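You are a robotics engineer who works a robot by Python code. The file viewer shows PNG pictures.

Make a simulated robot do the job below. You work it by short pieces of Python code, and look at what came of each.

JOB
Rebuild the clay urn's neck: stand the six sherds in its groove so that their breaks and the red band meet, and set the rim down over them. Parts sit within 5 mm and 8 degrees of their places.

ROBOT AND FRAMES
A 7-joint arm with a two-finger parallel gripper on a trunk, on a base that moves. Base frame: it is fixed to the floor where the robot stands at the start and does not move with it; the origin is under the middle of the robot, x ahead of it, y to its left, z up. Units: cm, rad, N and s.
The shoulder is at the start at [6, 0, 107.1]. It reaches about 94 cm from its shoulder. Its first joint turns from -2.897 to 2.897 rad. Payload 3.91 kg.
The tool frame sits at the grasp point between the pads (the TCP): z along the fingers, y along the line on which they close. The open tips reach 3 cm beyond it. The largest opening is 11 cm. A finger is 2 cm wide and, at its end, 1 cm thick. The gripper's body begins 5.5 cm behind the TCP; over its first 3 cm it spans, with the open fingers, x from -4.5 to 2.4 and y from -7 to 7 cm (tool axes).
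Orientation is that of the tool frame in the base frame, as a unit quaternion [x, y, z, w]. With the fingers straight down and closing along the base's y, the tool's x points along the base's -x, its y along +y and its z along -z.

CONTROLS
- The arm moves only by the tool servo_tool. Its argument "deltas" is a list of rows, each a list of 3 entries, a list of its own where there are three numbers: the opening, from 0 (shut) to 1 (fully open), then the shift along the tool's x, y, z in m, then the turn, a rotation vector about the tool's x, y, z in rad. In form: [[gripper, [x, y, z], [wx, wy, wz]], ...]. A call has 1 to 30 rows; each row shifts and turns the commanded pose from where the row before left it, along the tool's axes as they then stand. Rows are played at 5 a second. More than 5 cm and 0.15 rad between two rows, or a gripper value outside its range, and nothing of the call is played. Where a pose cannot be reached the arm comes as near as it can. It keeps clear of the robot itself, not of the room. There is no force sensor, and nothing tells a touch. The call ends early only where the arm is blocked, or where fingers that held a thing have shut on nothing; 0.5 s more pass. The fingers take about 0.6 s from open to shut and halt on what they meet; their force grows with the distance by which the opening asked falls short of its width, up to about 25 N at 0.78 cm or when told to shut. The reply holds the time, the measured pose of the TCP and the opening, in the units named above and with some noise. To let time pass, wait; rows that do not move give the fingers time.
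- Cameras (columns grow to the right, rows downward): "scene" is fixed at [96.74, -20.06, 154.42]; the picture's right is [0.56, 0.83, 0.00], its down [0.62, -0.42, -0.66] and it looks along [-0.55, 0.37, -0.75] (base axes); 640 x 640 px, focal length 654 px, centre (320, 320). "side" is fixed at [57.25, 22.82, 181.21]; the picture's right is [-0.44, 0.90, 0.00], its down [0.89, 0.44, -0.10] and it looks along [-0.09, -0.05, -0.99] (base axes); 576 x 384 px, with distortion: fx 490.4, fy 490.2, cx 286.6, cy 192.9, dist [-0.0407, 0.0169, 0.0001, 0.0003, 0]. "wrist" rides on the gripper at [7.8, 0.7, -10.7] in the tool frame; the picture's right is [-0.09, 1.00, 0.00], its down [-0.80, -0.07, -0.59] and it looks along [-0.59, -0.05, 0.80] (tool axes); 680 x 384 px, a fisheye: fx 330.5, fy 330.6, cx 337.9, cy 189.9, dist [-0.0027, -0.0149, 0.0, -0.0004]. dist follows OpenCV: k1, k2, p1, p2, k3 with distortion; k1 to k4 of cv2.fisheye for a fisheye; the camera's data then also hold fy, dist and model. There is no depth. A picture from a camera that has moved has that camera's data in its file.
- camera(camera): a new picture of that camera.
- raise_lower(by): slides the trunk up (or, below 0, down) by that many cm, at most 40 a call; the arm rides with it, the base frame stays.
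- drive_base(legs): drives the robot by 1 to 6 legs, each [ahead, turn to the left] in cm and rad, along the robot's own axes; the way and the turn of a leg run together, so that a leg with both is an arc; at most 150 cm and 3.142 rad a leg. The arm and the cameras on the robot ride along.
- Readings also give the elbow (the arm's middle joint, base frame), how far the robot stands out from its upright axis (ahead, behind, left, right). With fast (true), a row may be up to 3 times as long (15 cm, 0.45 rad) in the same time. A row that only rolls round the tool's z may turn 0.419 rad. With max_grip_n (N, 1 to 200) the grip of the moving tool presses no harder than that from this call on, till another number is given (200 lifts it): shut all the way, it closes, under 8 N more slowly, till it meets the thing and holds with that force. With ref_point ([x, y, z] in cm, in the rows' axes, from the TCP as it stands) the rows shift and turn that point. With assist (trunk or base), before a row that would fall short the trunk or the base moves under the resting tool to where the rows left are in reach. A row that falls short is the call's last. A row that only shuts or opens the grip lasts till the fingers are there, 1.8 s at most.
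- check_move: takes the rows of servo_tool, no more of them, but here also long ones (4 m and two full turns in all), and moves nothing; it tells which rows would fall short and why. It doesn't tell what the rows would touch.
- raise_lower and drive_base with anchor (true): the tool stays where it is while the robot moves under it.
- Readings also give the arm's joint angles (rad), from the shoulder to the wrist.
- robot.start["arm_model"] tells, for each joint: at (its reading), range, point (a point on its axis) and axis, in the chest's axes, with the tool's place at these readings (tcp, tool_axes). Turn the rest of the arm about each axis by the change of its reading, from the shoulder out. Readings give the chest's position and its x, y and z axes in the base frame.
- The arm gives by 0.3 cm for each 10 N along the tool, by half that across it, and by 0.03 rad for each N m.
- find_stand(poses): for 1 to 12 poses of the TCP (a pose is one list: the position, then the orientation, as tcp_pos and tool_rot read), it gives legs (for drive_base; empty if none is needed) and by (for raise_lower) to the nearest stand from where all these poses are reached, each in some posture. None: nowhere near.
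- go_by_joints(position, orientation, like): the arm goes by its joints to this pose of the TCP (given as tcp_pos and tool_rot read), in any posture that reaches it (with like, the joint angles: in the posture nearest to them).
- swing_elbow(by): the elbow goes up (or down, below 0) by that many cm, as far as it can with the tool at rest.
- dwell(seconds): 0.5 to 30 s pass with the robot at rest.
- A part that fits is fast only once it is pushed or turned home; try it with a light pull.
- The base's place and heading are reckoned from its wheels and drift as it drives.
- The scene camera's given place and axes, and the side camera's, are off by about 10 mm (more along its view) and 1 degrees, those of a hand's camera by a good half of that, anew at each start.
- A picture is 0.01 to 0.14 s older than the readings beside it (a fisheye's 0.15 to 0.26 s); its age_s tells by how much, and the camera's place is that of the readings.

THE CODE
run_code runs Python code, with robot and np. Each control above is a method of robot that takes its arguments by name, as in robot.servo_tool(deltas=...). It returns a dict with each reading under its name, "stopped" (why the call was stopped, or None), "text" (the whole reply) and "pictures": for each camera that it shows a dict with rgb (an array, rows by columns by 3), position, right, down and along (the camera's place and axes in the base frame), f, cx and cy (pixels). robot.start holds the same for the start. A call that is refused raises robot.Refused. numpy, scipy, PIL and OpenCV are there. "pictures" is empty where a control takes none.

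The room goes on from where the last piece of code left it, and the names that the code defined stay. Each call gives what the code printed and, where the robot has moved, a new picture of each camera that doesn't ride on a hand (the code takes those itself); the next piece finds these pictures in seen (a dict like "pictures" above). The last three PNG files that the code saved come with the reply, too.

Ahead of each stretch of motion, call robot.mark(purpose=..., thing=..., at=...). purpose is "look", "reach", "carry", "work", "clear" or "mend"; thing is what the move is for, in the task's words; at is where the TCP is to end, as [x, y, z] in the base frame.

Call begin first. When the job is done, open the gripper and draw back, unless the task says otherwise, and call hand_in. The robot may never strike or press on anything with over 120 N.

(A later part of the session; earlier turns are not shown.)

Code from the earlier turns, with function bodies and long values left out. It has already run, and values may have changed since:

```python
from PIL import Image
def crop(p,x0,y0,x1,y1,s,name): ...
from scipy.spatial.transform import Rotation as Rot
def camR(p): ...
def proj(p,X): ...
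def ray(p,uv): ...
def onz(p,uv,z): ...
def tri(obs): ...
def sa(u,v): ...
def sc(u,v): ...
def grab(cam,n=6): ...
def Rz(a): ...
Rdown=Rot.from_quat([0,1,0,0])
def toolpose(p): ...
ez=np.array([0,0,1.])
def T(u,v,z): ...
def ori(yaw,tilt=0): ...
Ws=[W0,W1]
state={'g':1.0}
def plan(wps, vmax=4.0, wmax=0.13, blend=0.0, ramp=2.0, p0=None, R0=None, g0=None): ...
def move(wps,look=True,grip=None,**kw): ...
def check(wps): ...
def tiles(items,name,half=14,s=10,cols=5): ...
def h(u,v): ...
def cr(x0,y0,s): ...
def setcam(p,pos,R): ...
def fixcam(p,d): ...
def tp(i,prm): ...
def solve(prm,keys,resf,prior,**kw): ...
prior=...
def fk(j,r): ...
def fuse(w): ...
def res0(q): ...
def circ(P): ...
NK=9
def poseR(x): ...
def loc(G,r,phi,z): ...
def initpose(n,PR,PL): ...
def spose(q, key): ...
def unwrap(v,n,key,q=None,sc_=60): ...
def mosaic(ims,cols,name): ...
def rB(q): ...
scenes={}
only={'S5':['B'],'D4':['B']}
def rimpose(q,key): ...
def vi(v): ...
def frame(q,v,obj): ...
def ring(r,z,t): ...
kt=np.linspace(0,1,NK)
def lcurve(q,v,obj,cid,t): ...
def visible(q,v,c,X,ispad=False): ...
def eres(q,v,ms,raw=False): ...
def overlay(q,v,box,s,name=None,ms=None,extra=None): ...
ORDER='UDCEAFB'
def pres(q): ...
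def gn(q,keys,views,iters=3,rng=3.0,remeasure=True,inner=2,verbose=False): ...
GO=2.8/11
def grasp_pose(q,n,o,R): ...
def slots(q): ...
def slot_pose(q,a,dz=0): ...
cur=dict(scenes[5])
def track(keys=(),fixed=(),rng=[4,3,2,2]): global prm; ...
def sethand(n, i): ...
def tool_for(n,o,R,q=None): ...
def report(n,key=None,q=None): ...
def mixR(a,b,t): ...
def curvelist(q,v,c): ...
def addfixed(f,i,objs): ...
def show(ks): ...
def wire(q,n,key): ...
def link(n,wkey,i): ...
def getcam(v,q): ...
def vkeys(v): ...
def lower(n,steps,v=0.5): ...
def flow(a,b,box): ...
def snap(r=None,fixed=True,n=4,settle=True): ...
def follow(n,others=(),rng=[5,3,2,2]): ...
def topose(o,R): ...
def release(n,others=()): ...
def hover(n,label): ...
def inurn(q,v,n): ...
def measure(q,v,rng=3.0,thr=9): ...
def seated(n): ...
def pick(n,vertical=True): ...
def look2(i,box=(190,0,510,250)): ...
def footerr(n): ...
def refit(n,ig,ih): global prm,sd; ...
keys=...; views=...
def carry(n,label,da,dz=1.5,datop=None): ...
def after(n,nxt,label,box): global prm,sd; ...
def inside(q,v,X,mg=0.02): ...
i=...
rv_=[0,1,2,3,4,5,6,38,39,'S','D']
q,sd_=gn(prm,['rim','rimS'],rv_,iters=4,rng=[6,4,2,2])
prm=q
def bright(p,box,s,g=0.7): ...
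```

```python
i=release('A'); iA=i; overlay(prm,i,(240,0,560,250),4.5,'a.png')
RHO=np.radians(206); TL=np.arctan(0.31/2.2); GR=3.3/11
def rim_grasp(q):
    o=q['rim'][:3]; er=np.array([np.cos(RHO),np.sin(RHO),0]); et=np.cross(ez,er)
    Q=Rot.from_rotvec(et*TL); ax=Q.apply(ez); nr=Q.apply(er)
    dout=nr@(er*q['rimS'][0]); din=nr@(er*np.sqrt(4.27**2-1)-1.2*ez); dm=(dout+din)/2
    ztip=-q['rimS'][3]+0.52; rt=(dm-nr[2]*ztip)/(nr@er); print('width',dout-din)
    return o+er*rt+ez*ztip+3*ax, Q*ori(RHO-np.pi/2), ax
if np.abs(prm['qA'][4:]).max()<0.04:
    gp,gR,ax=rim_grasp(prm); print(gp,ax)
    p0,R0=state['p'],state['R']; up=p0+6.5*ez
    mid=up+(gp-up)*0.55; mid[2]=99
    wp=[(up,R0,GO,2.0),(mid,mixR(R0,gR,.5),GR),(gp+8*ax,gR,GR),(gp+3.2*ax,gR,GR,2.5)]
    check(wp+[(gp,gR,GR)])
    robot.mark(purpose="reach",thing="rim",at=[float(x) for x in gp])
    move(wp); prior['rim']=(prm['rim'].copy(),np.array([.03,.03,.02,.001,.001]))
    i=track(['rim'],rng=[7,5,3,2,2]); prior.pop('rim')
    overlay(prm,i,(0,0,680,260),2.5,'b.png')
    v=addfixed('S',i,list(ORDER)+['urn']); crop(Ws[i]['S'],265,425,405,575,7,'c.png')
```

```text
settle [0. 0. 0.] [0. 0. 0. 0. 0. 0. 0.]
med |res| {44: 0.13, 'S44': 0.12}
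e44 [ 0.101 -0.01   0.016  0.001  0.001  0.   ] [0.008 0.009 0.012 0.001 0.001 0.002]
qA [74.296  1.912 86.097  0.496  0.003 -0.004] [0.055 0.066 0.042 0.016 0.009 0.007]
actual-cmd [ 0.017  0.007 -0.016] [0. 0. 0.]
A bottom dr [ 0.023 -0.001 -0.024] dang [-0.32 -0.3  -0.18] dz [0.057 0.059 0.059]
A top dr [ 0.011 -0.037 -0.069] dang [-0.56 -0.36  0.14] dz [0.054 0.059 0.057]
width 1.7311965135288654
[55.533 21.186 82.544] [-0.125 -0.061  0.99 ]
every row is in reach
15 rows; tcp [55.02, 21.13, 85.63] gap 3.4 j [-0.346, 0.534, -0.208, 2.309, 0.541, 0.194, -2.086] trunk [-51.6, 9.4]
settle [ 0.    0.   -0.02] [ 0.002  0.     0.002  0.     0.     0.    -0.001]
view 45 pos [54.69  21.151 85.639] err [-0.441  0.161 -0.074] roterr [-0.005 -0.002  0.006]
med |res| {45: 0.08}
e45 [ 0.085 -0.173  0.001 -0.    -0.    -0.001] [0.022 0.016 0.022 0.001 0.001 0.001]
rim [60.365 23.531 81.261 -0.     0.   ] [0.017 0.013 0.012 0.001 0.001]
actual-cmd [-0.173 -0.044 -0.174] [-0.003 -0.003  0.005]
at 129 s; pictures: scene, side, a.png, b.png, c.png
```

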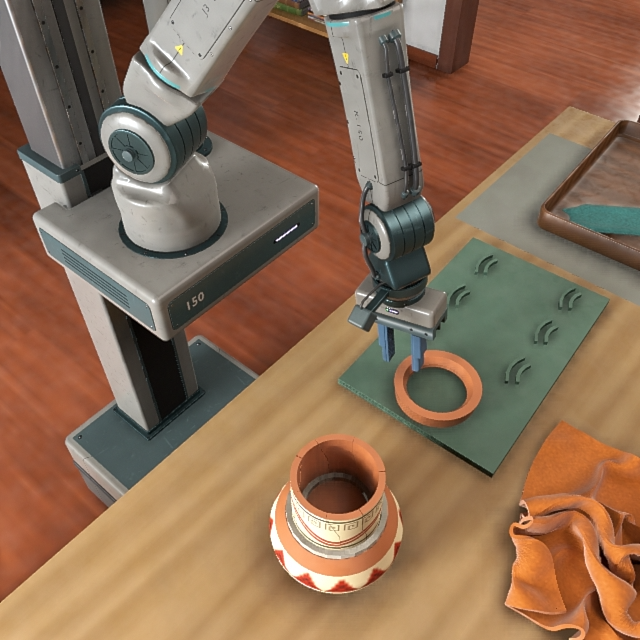

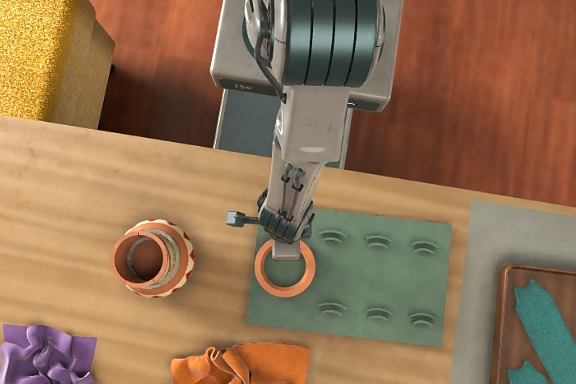

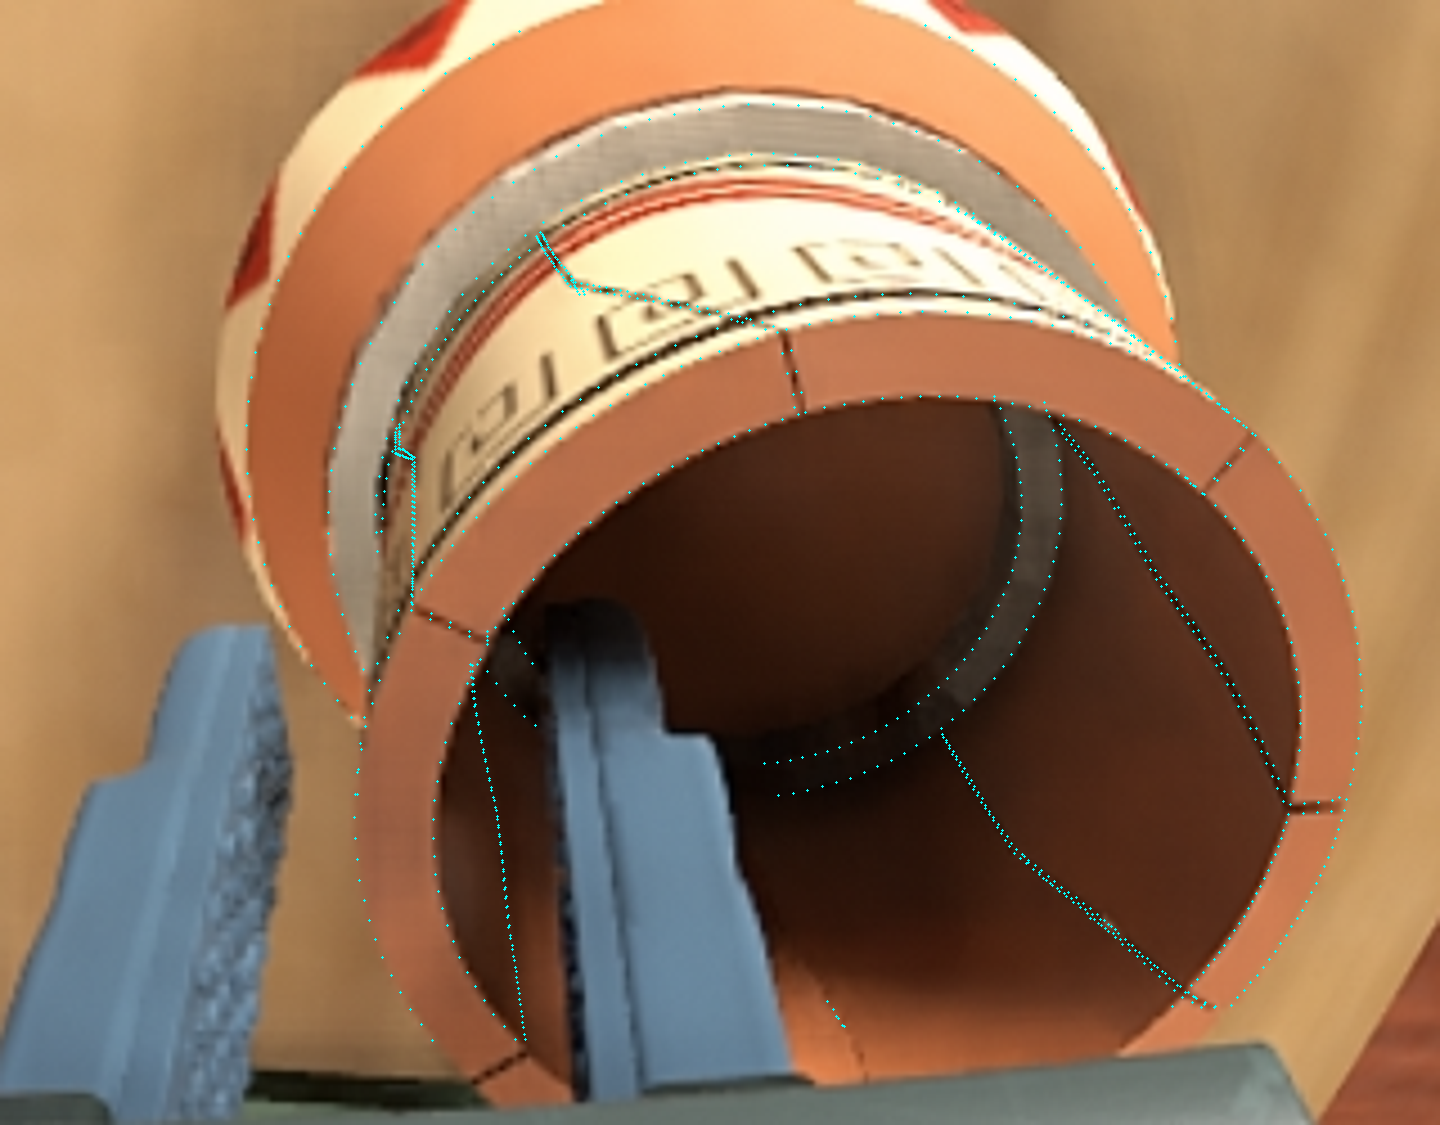

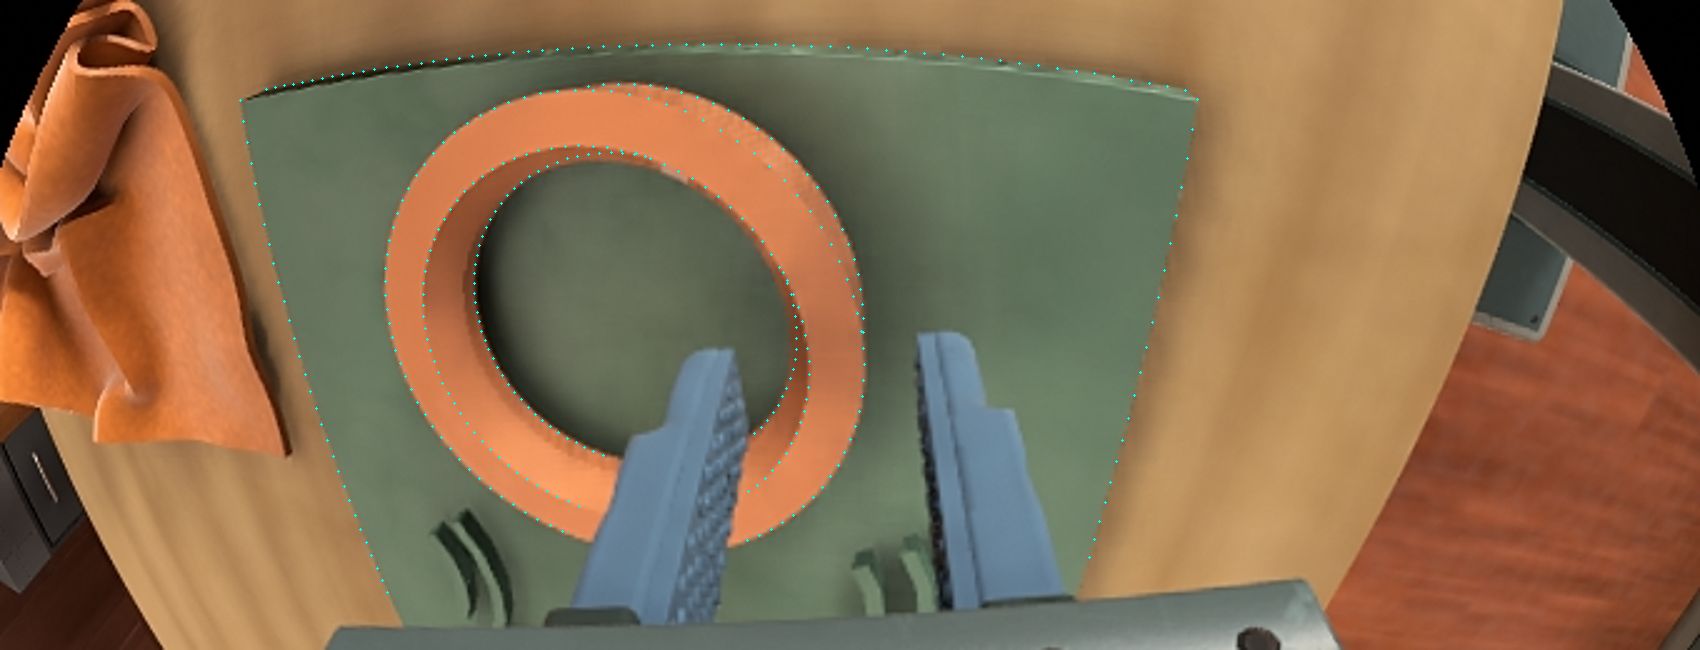

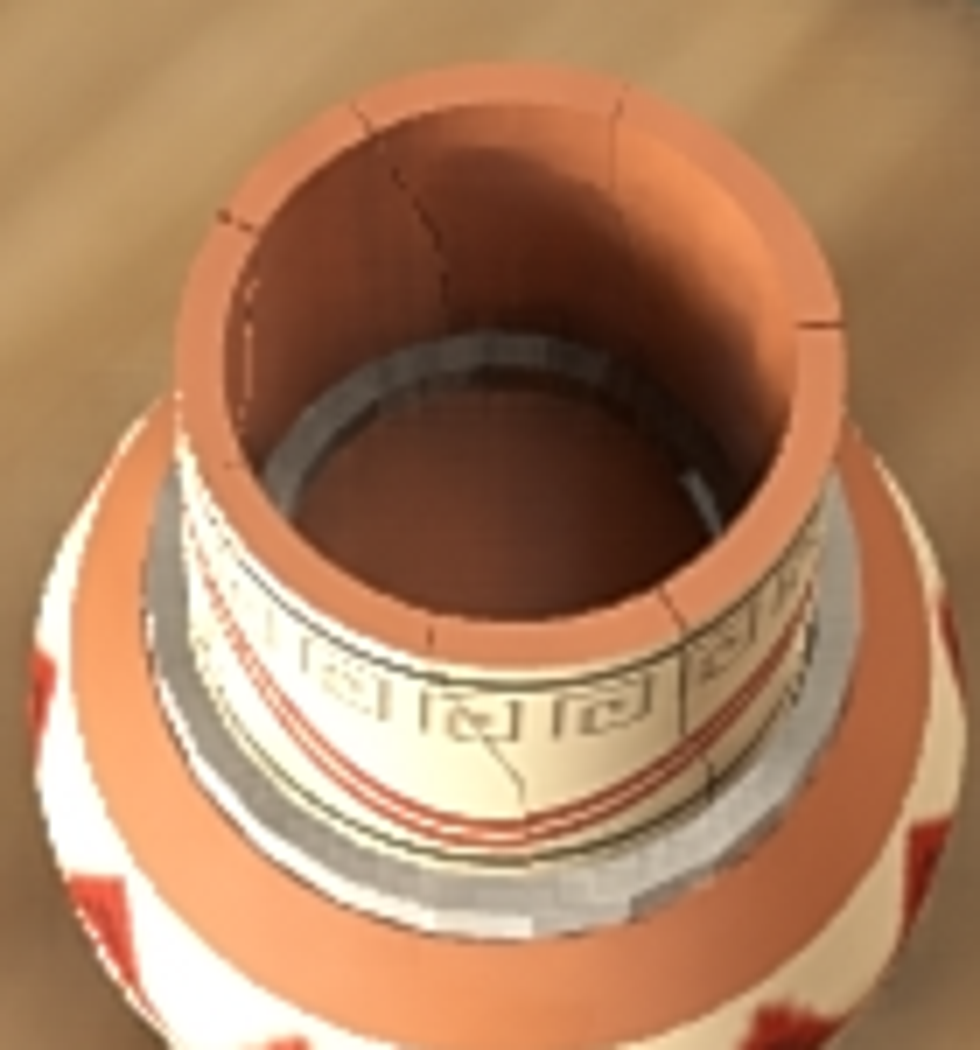

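```python
_lc=lcurve
prm['rimS'][4]=4.26; prm['rimS'][6]=prm['rimS'][5]; prm['rimS'][5]=1.15   # [5]: kink depth, [6]: ledge depth
def lcurve(q,v,obj,cid,t):
    if obj=='rim' and cid==4: s=q['rimS']; return ring(s[4],-s[6],t)
    return _lc(q,v,obj,cid,t)
RIMC=[0,1,2,3,4]
seated('A'); prior['qA']=(prm['qA'].copy(),np.array([.1,.1,.1,.01,.02,.02]))
new=[44,45,'S45',addfixed('D',45,list(ORDER)+['urn'])]; views.extend(new); keys.extend(['e44','e45','qA'])
prm,sd=gn(prm,keys,views,iters=3,rng=[3,2,2],remeasure=new+rv_)
show(['urn','rim','rimS','mat','e45'])
for n in 'DCEAFB': report(n)
state['p'],state['R']=tp(45,prm)
gp,gR,ax=rim_grasp(prm)
rows,out=plan([(gp,gR,GR)],vmax=1.0)
rows+=[[GR,[0,0,0],[0,0,0]],[0.0,[0,0,0],[0,0,0]]]
r=robot.servo_tool(deltas=rows,max_grip_n=25)
print(r['stopped'],r['tcp_pos'],r['finger_gap'],r['joint angles'])
state.update(p=gp,R=gR,g=0.0); w=snap(r); w['cmd']=(gp,gR); i=len(Ws)-1
pp,RR=fuse(w); prm['e%d'%i]=prm['e45'].copy(); pp=pp+prm['e45'][:3]; M=(RR*Rdown.inv()).as_matrix()
zl=M.T@ez; tv=np.cross(ez,zl); tv=tv/np.linalg.norm(tv)*np.arccos(zl[2])
prm['hrim']=np.r_[M.T@(prm['rim'][:3]-pp),tv[:2]]; cur['rim']=('hrim',i); print(prm['hrim'])
only['S%d'%i]=['rim']; only['D%d'%i]=['rim']
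track(['hrim'],fixed='SD',rng=[7,5,3,2,2]); igr=i
o,R=rimpose(prm,('hrim',i)); print(o-prm['rim'][:3],R[:,2])
overlay(prm,i,(100,0,420,250),4.5,'a.png'); overlay(prm,'S%d'%i,(370,330,500,440),7,'b.png');
```

```text
med |res| {0: 0.15, 1: 0.16, 2: 0.12, 3: 0.15, 4: 0.14, 5: 0.12, 'S': 0.11, 'D': 0.11, 'S5': 0.18, 'D4': 0.1, 6: 0.14, 7: 0.17, 8: 0.17, 'S7': 0.11, 10: 0.16, 'S10': 0.11, 12: 0.16, 13: 0.12, 'S13': 0.12, 'D13': 0.11, 14: 0.12, 15: 0.12, 'S14': 0.09, 'S15': 0.11, 18: 0.12, 19: 0.14, 'S19': 0.13, 'D19': 0.11, 20: 0.14, 21: 0.16, 'S20': 0.15, 'S21': 0.15, 24: 0.16, 25: 0.23, 'S25': 0.15, 'D25': 0.1, 26: 0.16, 27: 0.13, 'S26': 0.13, 'S27': 0.13, 30: 0.13, 31: 0.15, 'S31': 0.13, 'D31': 0.09, 32: 0.14, 33: 0.14, 'S32': 0.11, 'S33': 0.14, 37: 0.11, 38: 0.14, 'S38': 0.12, 'D38': 0.12, 39: 0.14, 40: 0.19, 'S39': 0.17, 'S40': 0.18, 44: 0.12, 45: 0.09, 'S45': 0.12, 'D45': 0.13}
urn [70.204 -0.211 86.861] [0.019 0.018 0.042]
rim [60.363 23.544 81.273  0.     0.   ] [0.015 0.015 0.042 0.001 0.001]
rimS [6.07  4.883 5.751 2.211 4.293 1.006 1.574] [0.005 0.005 0.01  0.015 0.005 0.01  0.01 ]
mat [55.938 36.281 79.057  0.334 12.479 19.969  1.189] [0.018 0.018 0.043 0.001 0.01  0.013 0.021]
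e45 [ 0.083 -0.161  0.005  0.    -0.001 -0.001] [0.019 0.02  0.024 0.001 0.001 0.001]
D bottom dr [0.019 0.041 0.06 ] dang [1.08 1.01 0.85] dz [0.009 0.011 0.011]
D top dr [-0.006  0.018  0.041] dang [0.93 0.99 0.91] dz [0.008 0.01  0.011]
C bottom dr [0.033 0.025 0.014] dang [ 0.07 -0.02 -0.04] dz [ 0.01   0.004 -0.   ]
C top dr [0.036 0.04  0.04 ] dang [0.41 0.28 0.15] dz [0.013 0.007 0.002]
E bottom dr [ 0.008 -0.003 -0.012] dang [-0.08 -0.03  0.05] dz [ 0.001 -0.001 -0.001]
E top dr [0.036 0.028 0.019] dang [0.16 0.09 0.05] dz [ 0.005  0.001 -0.001]
A bottom dr [-0.011 -0.025 -0.034] dang [-0.06  0.08  0.28] dz [ 0.001 -0.    -0.001]
A top dr [-0.008 -0.031 -0.039] dang [-0.11  0.14  0.51] dz [ 0.001 -0.    -0.002]
F bottom dr [-0.002  0.012  0.026] dang [0.86 0.93 0.91] dz [0.001 0.001 0.002]
F top dr [0.014 0.028 0.039] dang [0.92 0.89 0.76] dz [0.001 0.001 0.003]
B bottom dr [0.068 0.062 0.047] dang [0.8  0.53 0.32] dz [-0.     0.003  0.006]
B top dr [0.071 0.053 0.028] dang [0.49 0.23 0.09] dz [0.002 0.005 0.008]
width 1.7321674468401138
None [55.63, 21.28, 82.79] 1.69 [-0.251, 0.613, -0.112, 2.283, 0.559, 0.124, -2.112]
settle [0.   0.   0.01] [-0.002  0.    -0.001  0.     0.     0.     0.   ]
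[ 0.192 -5.034 -2.219  0.142  0.002]
med |res| {46: 0.12, 'S46': 0.11, 'D46': 0.07}
e46 [ 0.063 -0.151 -0.001  0.    -0.001  0.   ] [0.013 0.011 0.022 0.002 0.001 0.001]
hrim [ 0.125 -5.126 -2.21   0.148  0.003] [0.006 0.007 0.016 0.002 0.002]
actual-cmd [ 0.128 -0.12   0.196] [ 0.003 -0.002 -0.002]
[ 0.09  -0.01   0.021] [0.004 0.003 1.   ]
at 132 s; pictures: scene, side, a.png, b.png
```

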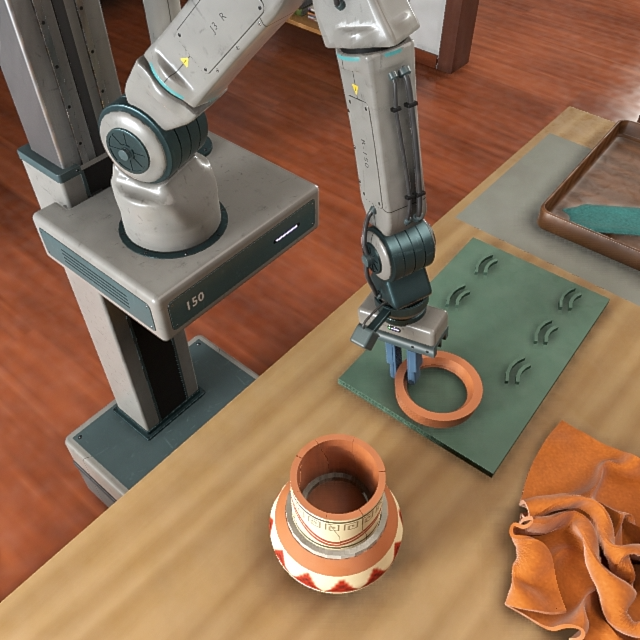

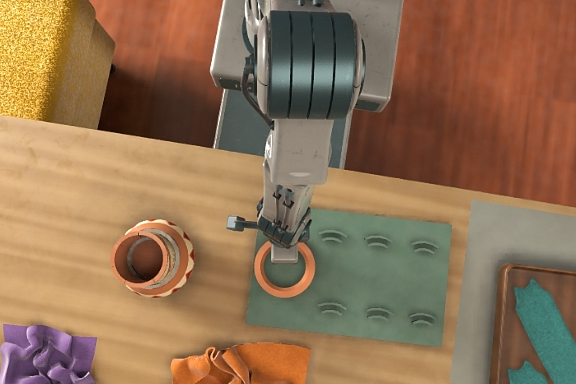

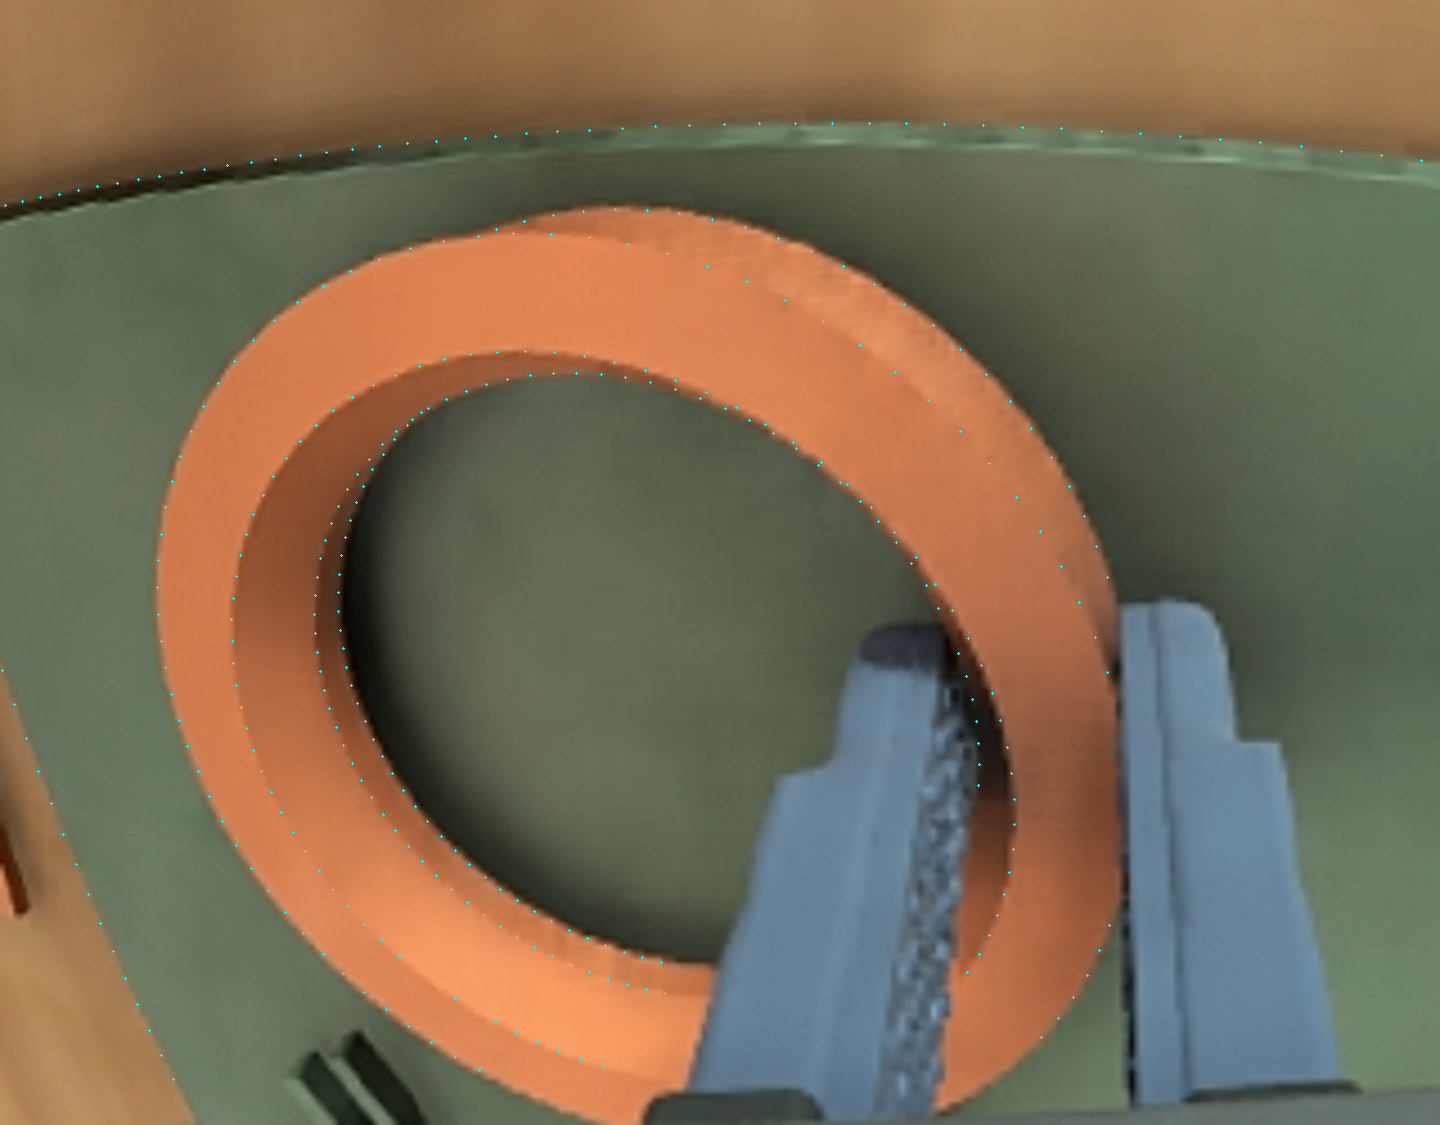

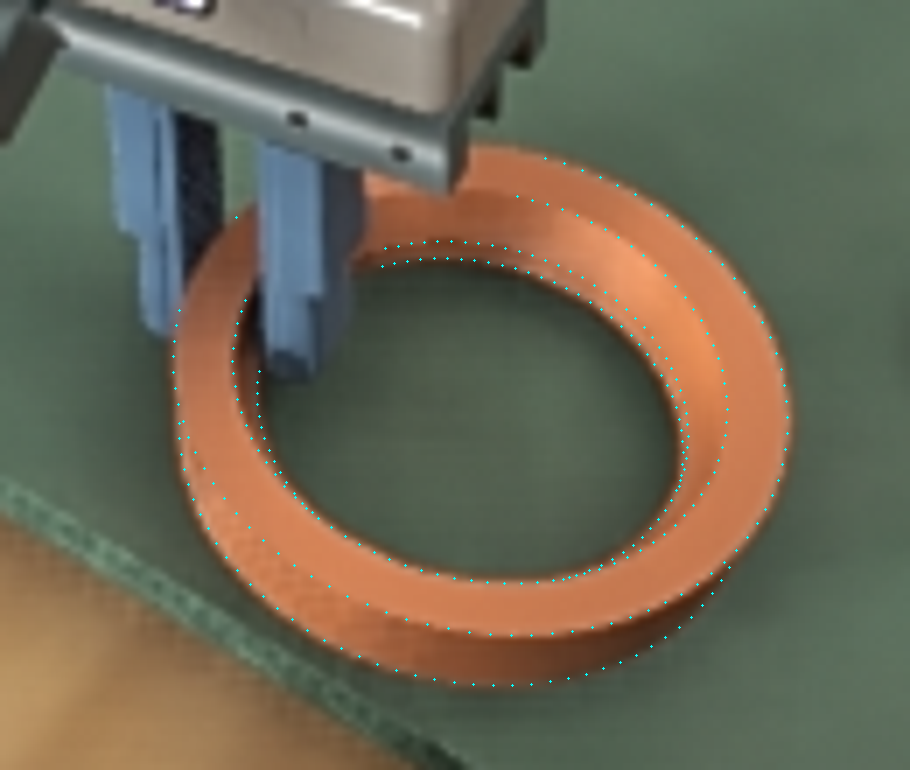

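```python
def rim_goal(dz,q=None):
    q=q or prm
    return q['urn']+ez*(-q['urnS'][6]+q['G'][2]+q['rimS'][6]+dz)
def rim_tool(dz):
    x=prm['hrim']; R0=state['R']; M=(R0*Rdown.inv()); zc=M.apply(Rot.from_rotvec([x[3],x[4],0]).apply(ez))
    c=np.cross(zc,ez); Q=Rot.from_rotvec(c/max(np.linalg.norm(c),1e-9)*np.arccos(min(1,zc[2])))
    return rim_goal(dz)-(Q*M).apply(x[:3]), Q*R0
def rim_follow(rng=[7,5,3,2,2]):
    i=len(Ws)-1; prm['e%d'%i]=prm['e%d'%(i-1)]*.8; only['S%d'%i]=['rim']; only['D%d'%i]=['rim']
    track(['hrim'],fixed='S',rng=rng); o,R=rimpose(prm,('hrim',i)); print('rim-goal',o-rim_goal(0),'axis',R[:,2]); return i
h0=prm['hrim'].copy()
robot.mark(purpose="carry",thing="rim",at=[float(x) for x in rim_tool(0)[0]])
move([(state['p']+3*ez,state['R'],0)],vmax=1.0)
i=rim_follow()
if np.abs(prm['hrim']-h0)[3:].max()<0.06 and Ws[i]['g']>1.5:
    hp,hR=rim_tool(2.2); p0=state['p']; d=(hp-p0)*[1,1,0]
    a=p0+.12*d; a[2]=96; b=p0+.42*d; b[2]=hp[2]+2.5
    wp=[(a,mixR(state['R'],hR,.5),0),(b,hR,0),(hp+2*ez,hR,0),(hp,hR,0,1.0)]
    check(wp); move(wp,vmax=2.5,ramp=3); i=rim_follow()
overlay(prm,i,(100,0,420,250),4.5,'a.png'); overlay(prm,'S%d'%i,(260,390,420,570),6,'b.png');
```

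```text
5 rows; tcp [55.63, 21.18, 85.66] gap 1.69 j [-0.361, 0.541, -0.234, 2.286, 0.578, 0.223, -2.115] trunk [-51.6, 9.4]
settle [ 0.02  0.   -0.01] [0.    0.    0.    0.    0.    0.    0.001]
view 47 pos [55.399 21.226 85.76 ] err [-0.261  0.159  0.012] roterr [-0.004  0.007 -0.001]
med |res| {47: 0.23, 'S47': 0.16}
e47 [ 0.064 -0.097  0.098 -0.003  0.001 -0.005] [0.018 0.015 0.026 0.001 0.002 0.001]
hrim [ 0.108 -5.121 -2.258  0.162  0.003] [0.007 0.008 0.019 0.002 0.002]
actual-cmd [-0.053  0.059 -0.   ] [-0.006  0.007 -0.007]
rim-goal [ -9.788  23.746 -11.029] axis [0.023 0.015 1.   ]
every row is in reach
19 rows; tcp [65.55, -2.44, 98.69] gap 1.69 j [0.017, 0.396, -0.553, 2.025, 0.497, 0.707, -2.621] trunk [-51.6, 9.4]
settle [0.   0.   0.02] [0.    0.    0.    0.    0.    0.    0.001]
view 48 pos [65.305 -2.566 98.82 ] err [-0.056  0.076 -0.009] roterr [ 0.005 -0.004  0.008]
med |res| {48: 0.17, 'S48': 0.17}
e48 [ 0.088 -0.097 -0.043  0.001  0.001 -0.   ] [0.012 0.013 0.015 0.001 0.001 0.002]
hrim [ 0.102 -5.123 -2.285  0.163  0.005] [0.007 0.007 0.017 0.002 0.002]
actual-cmd [ 0.148  0.027 -0.17 ] [ 0.007 -0.002  0.008]
rim-goal [0.141 0.071 2.029] axis [-0.002 -0.004  1.   ]
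at 138 s; pictures: scene, side, a.png, b.png
```

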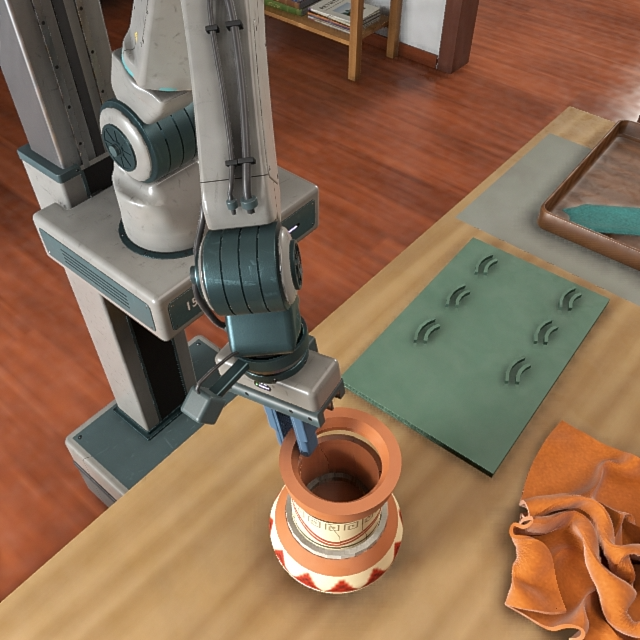

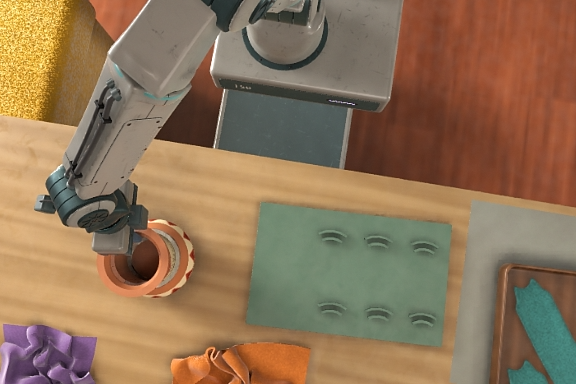

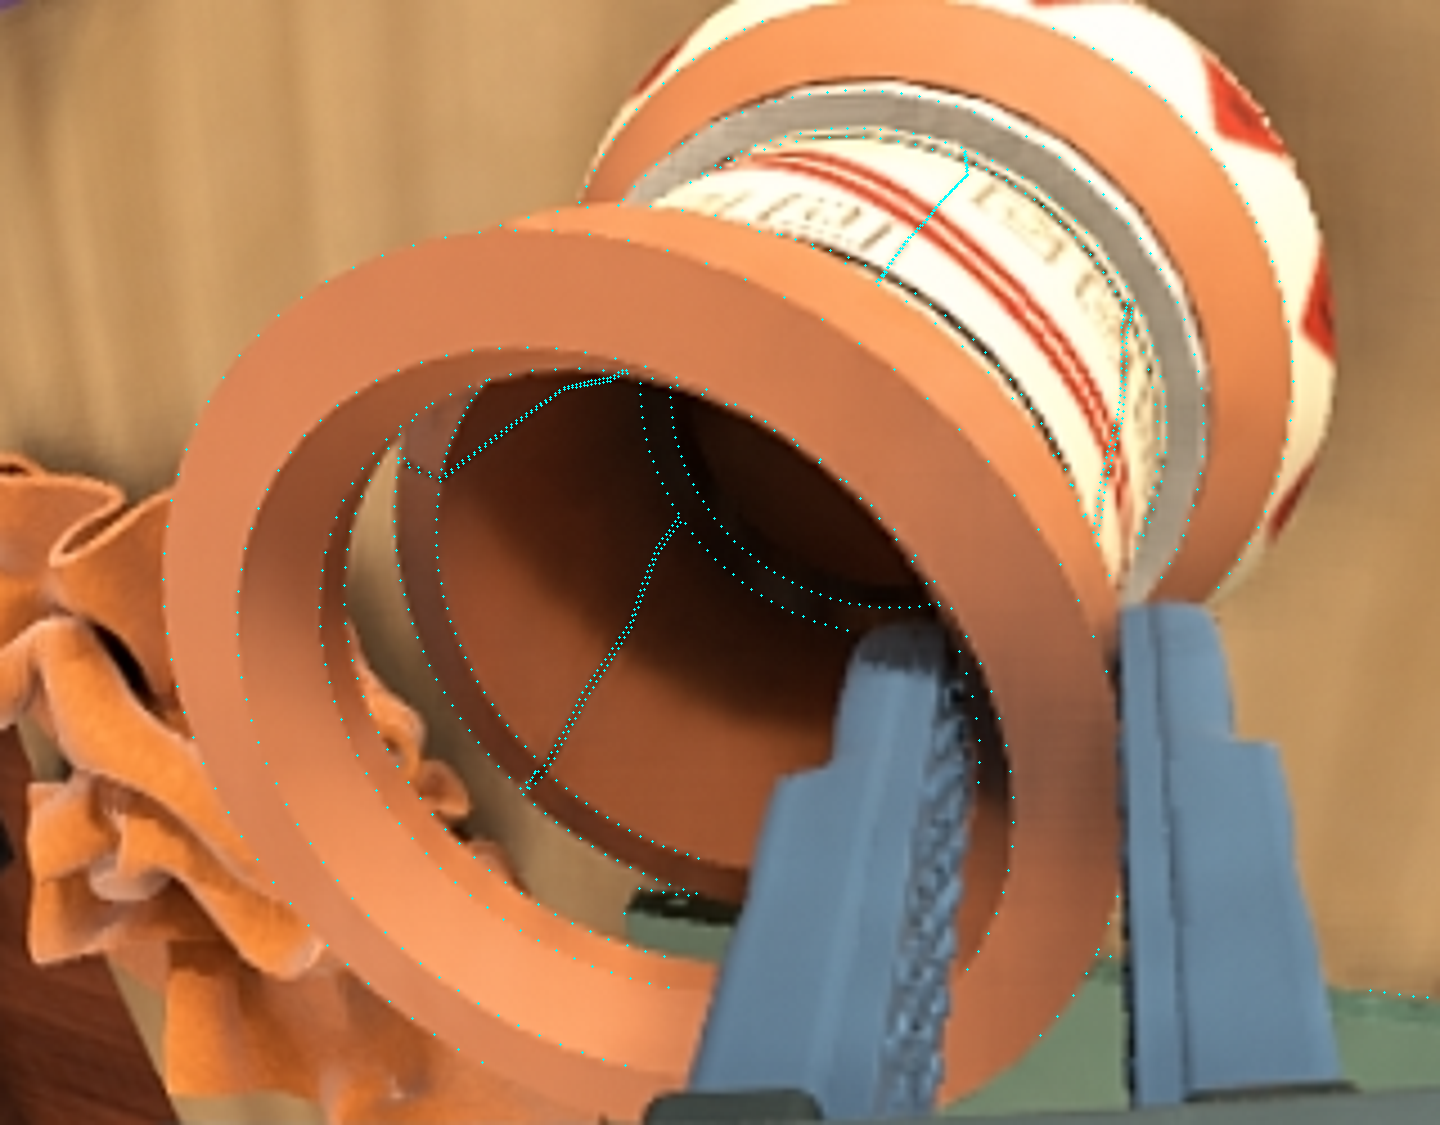

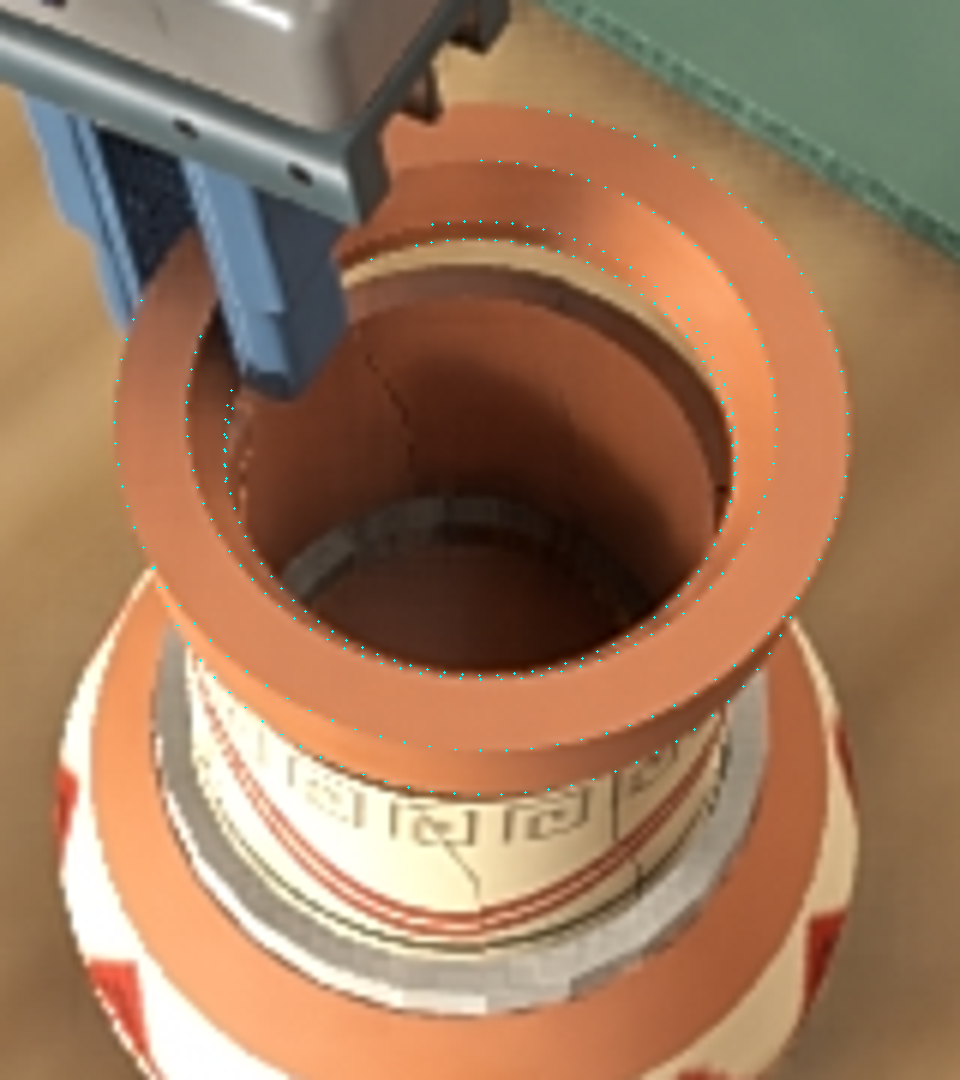

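```python
p,R=rim_tool(0.88); move([(p,R,0)],vmax=0.4,ramp=1.5); i=rim_follow([5,3,2,2])
o,Rr=rimpose(prm,('hrim',i))
if np.linalg.norm((o-rim_goal(0))[:2])<0.10:
    p1,R1=rim_tool(0.7); p,R=rim_tool(0.0); move([(p1,R1,0),(p,R,0)],vmax=0.2,ramp=1.5); i=rim_follow([5,3,2,2])
overlay(prm,i,(100,0,420,250),4.5,'a.png'); overlay(prm,'S%d'%i,(260,390,420,570),6,'b.png');
```

```text
5 rows; tcp [65.31, -2.77, 97.51] gap 1.69 j [0.038, 0.415, -0.536, 2.037, 0.52, 0.679, -2.648] trunk [-51.6, 9.4]
settle [-0.01  0.    0.01] [0. 0. 0. 0. 0. 0. 0.]
view 49 pos [65.22  -2.712 97.581] err [-0.151 -0.032  0.052] roterr [ 0.003 -0.004 -0.   ]
med |res| {49: 0.19, 'S49': 0.13}
e49 [ 0.146 -0.041  0.002  0.001  0.001 -0.   ] [0.014 0.015 0.017 0.001 0.001 0.002]
hrim [ 0.103 -5.122 -2.289  0.165  0.005] [0.008 0.007 0.018 0.002 0.002]
actual-cmd [ 0.055 -0.127 -0.03 ] [ 0.004 -0.003 -0.   ]
rim-goal [ 0.06  -0.123  0.869] axis [-0.001 -0.004  1.   ]
at 140 s; pictures: scene, side, a.png, b.png
```

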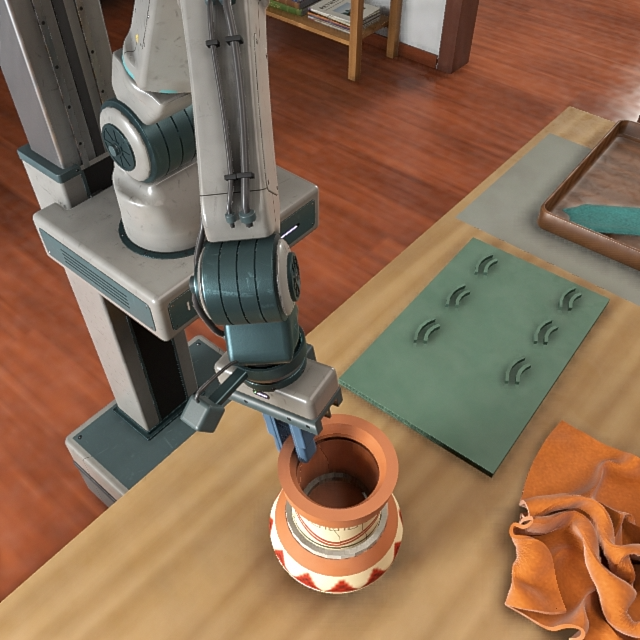

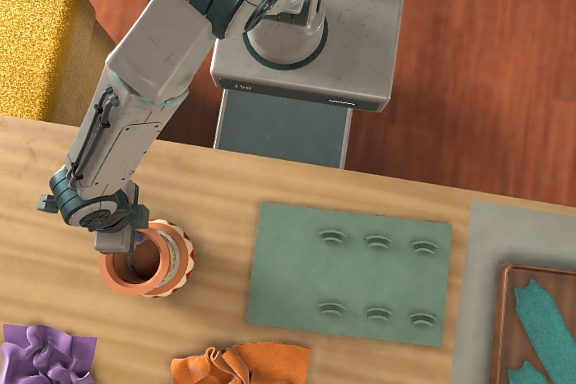

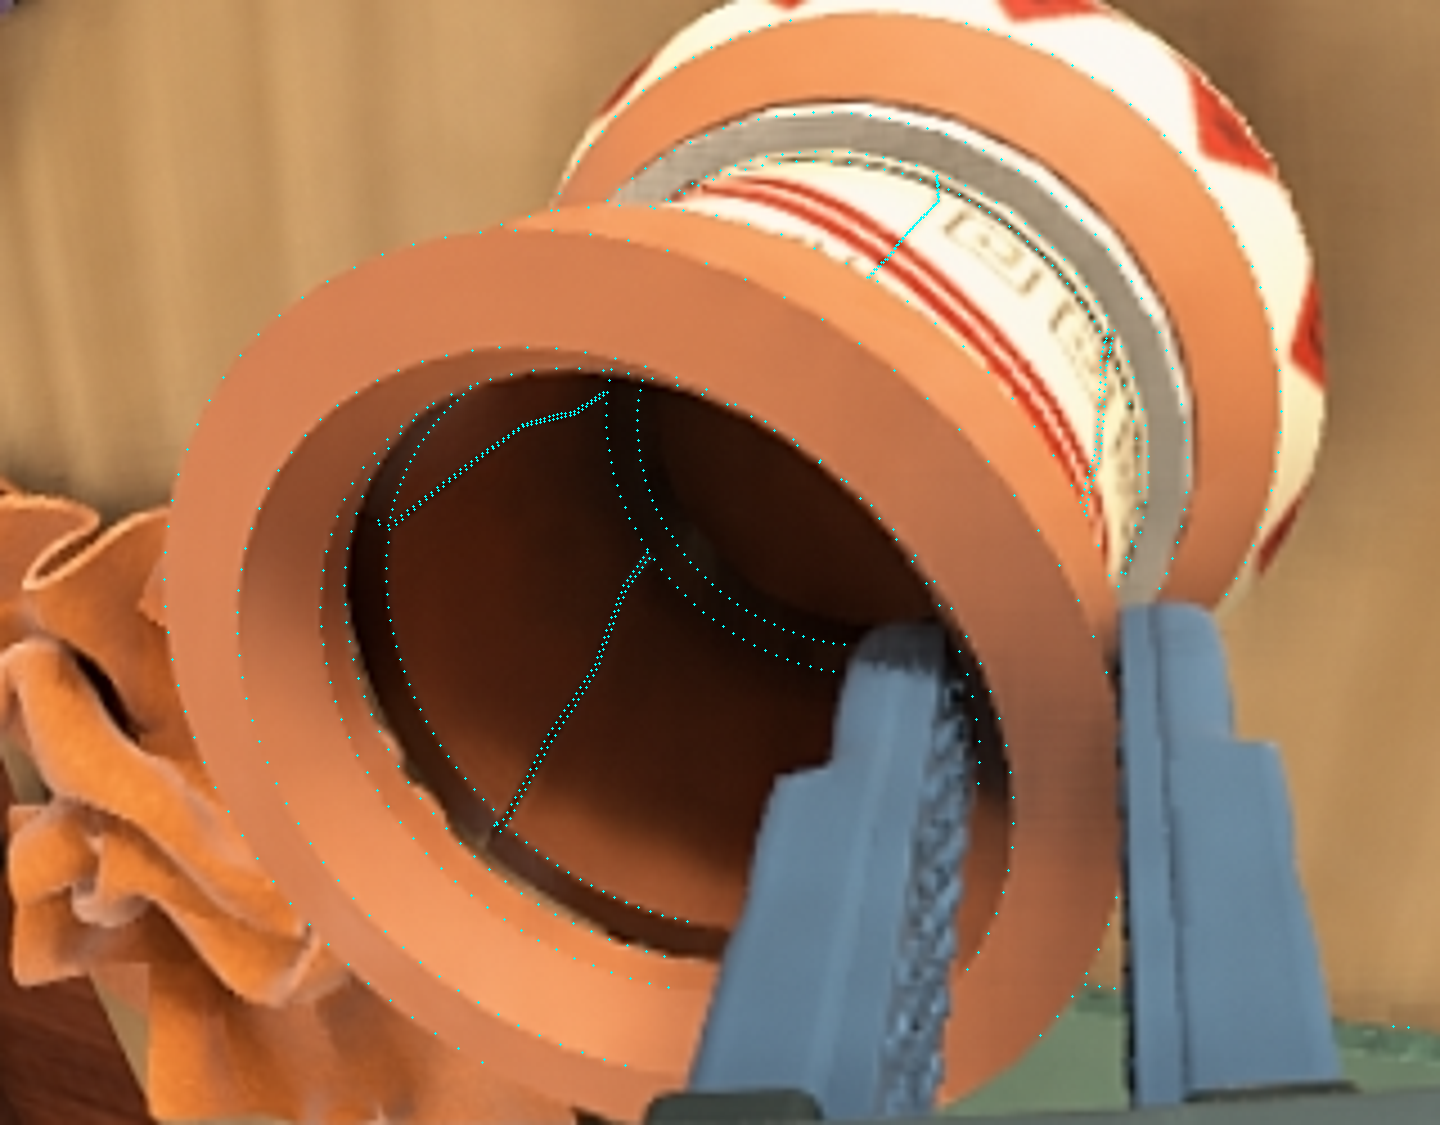

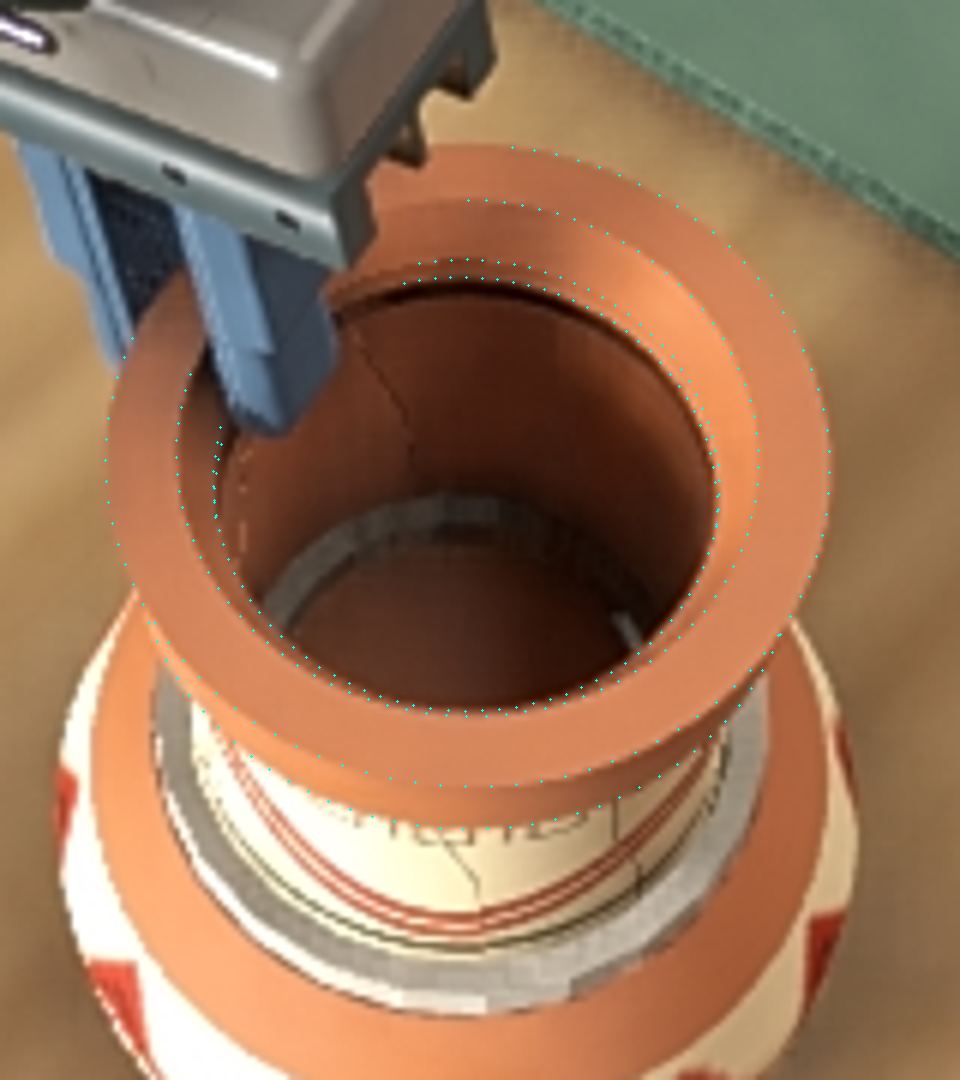

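```python
off=np.array([0.06,-0.123,0])*0.25
p1,R1=rim_tool(0.78); p,R=rim_tool(0.35); move([(p1+off,R1,0),(p+off,R,0)],vmax=0.15,ramp=1.5); i=rim_follow([5,3,2,2])
o,Rr=rimpose(prm,('hrim',i))
if (o-rim_goal(0))[2]<0.48 and np.abs(Rr[:2,2]).max()<0.015:
    p,R=rim_tool(-0.02); p[:2]=(p[:2]+state['p'][:2])/2; move([(p,R,0)],vmax=0.2,ramp=1.5); i=rim_follow([5,3,2,2])
overlay(prm,i,(100,0,420,250),4.5,'a.png'); overlay(prm,'S%d'%i,(260,390,420,570),6,'b.png');
```

```text
6 rows; tcp [65.32, -2.46, 97.17] gap 1.69 j [0.03, 0.422, -0.536, 2.039, 0.513, 0.674, -2.635] trunk [-51.6, 9.4]
settle [ 0.03  0.07 -0.1 ] [ 0.     0.004  0.002 -0.002  0.002 -0.002  0.001]
view 50 pos [65.429 -2.356 97.083] err [0.046 0.353 0.09 ] roterr [-0.006  0.004 -0.001]
med |res| {50: 0.19, 'S50': 0.15}
e50 [ 0.073 -0.121  0.04   0.001  0.002 -0.001] [0.013 0.015 0.016 0.001 0.001 0.002]
hrim [ 0.107 -5.127 -2.3    0.164  0.004] [0.008 0.007 0.018 0.002 0.002]
actual-cmd [0.069 0.166 0.066] [-0.004  0.007 -0.001]
rim-goal [0.081 0.128 0.359] axis [0.007 0.003 1.   ]
4 rows; tcp [65.41, -2.52, 96.66] gap 1.69 j [0.044, 0.428, -0.524, 2.047, 0.531, 0.653, -2.655] trunk [-51.6, 9.4]
settle [0. 0. 0.] [0. 0. 0. 0. 0. 0. 0.]
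view 51 pos [65.217 -2.594 96.738] err [-0.19   0.016  0.099] roterr [-0.001 -0.005  0.001]
med |res| {51: 0.2, 'S51': 0.2}
e51 [ 0.069 -0.008 -0.107  0.001 -0.001 -0.   ] [0.013 0.015 0.017 0.001 0.001 0.002]
hrim [ 0.102 -5.12  -2.275  0.166  0.002] [0.008 0.007 0.018 0.002 0.002]
actual-cmd [-0.03  -0.015 -0.104] [-0.001 -0.005 -0.   ]
rim-goal [ 0.015  0.04  -0.08 ] axis [-0.002  0.     1.   ]
at 143 s; pictures: scene, side, a.png, b.png
```

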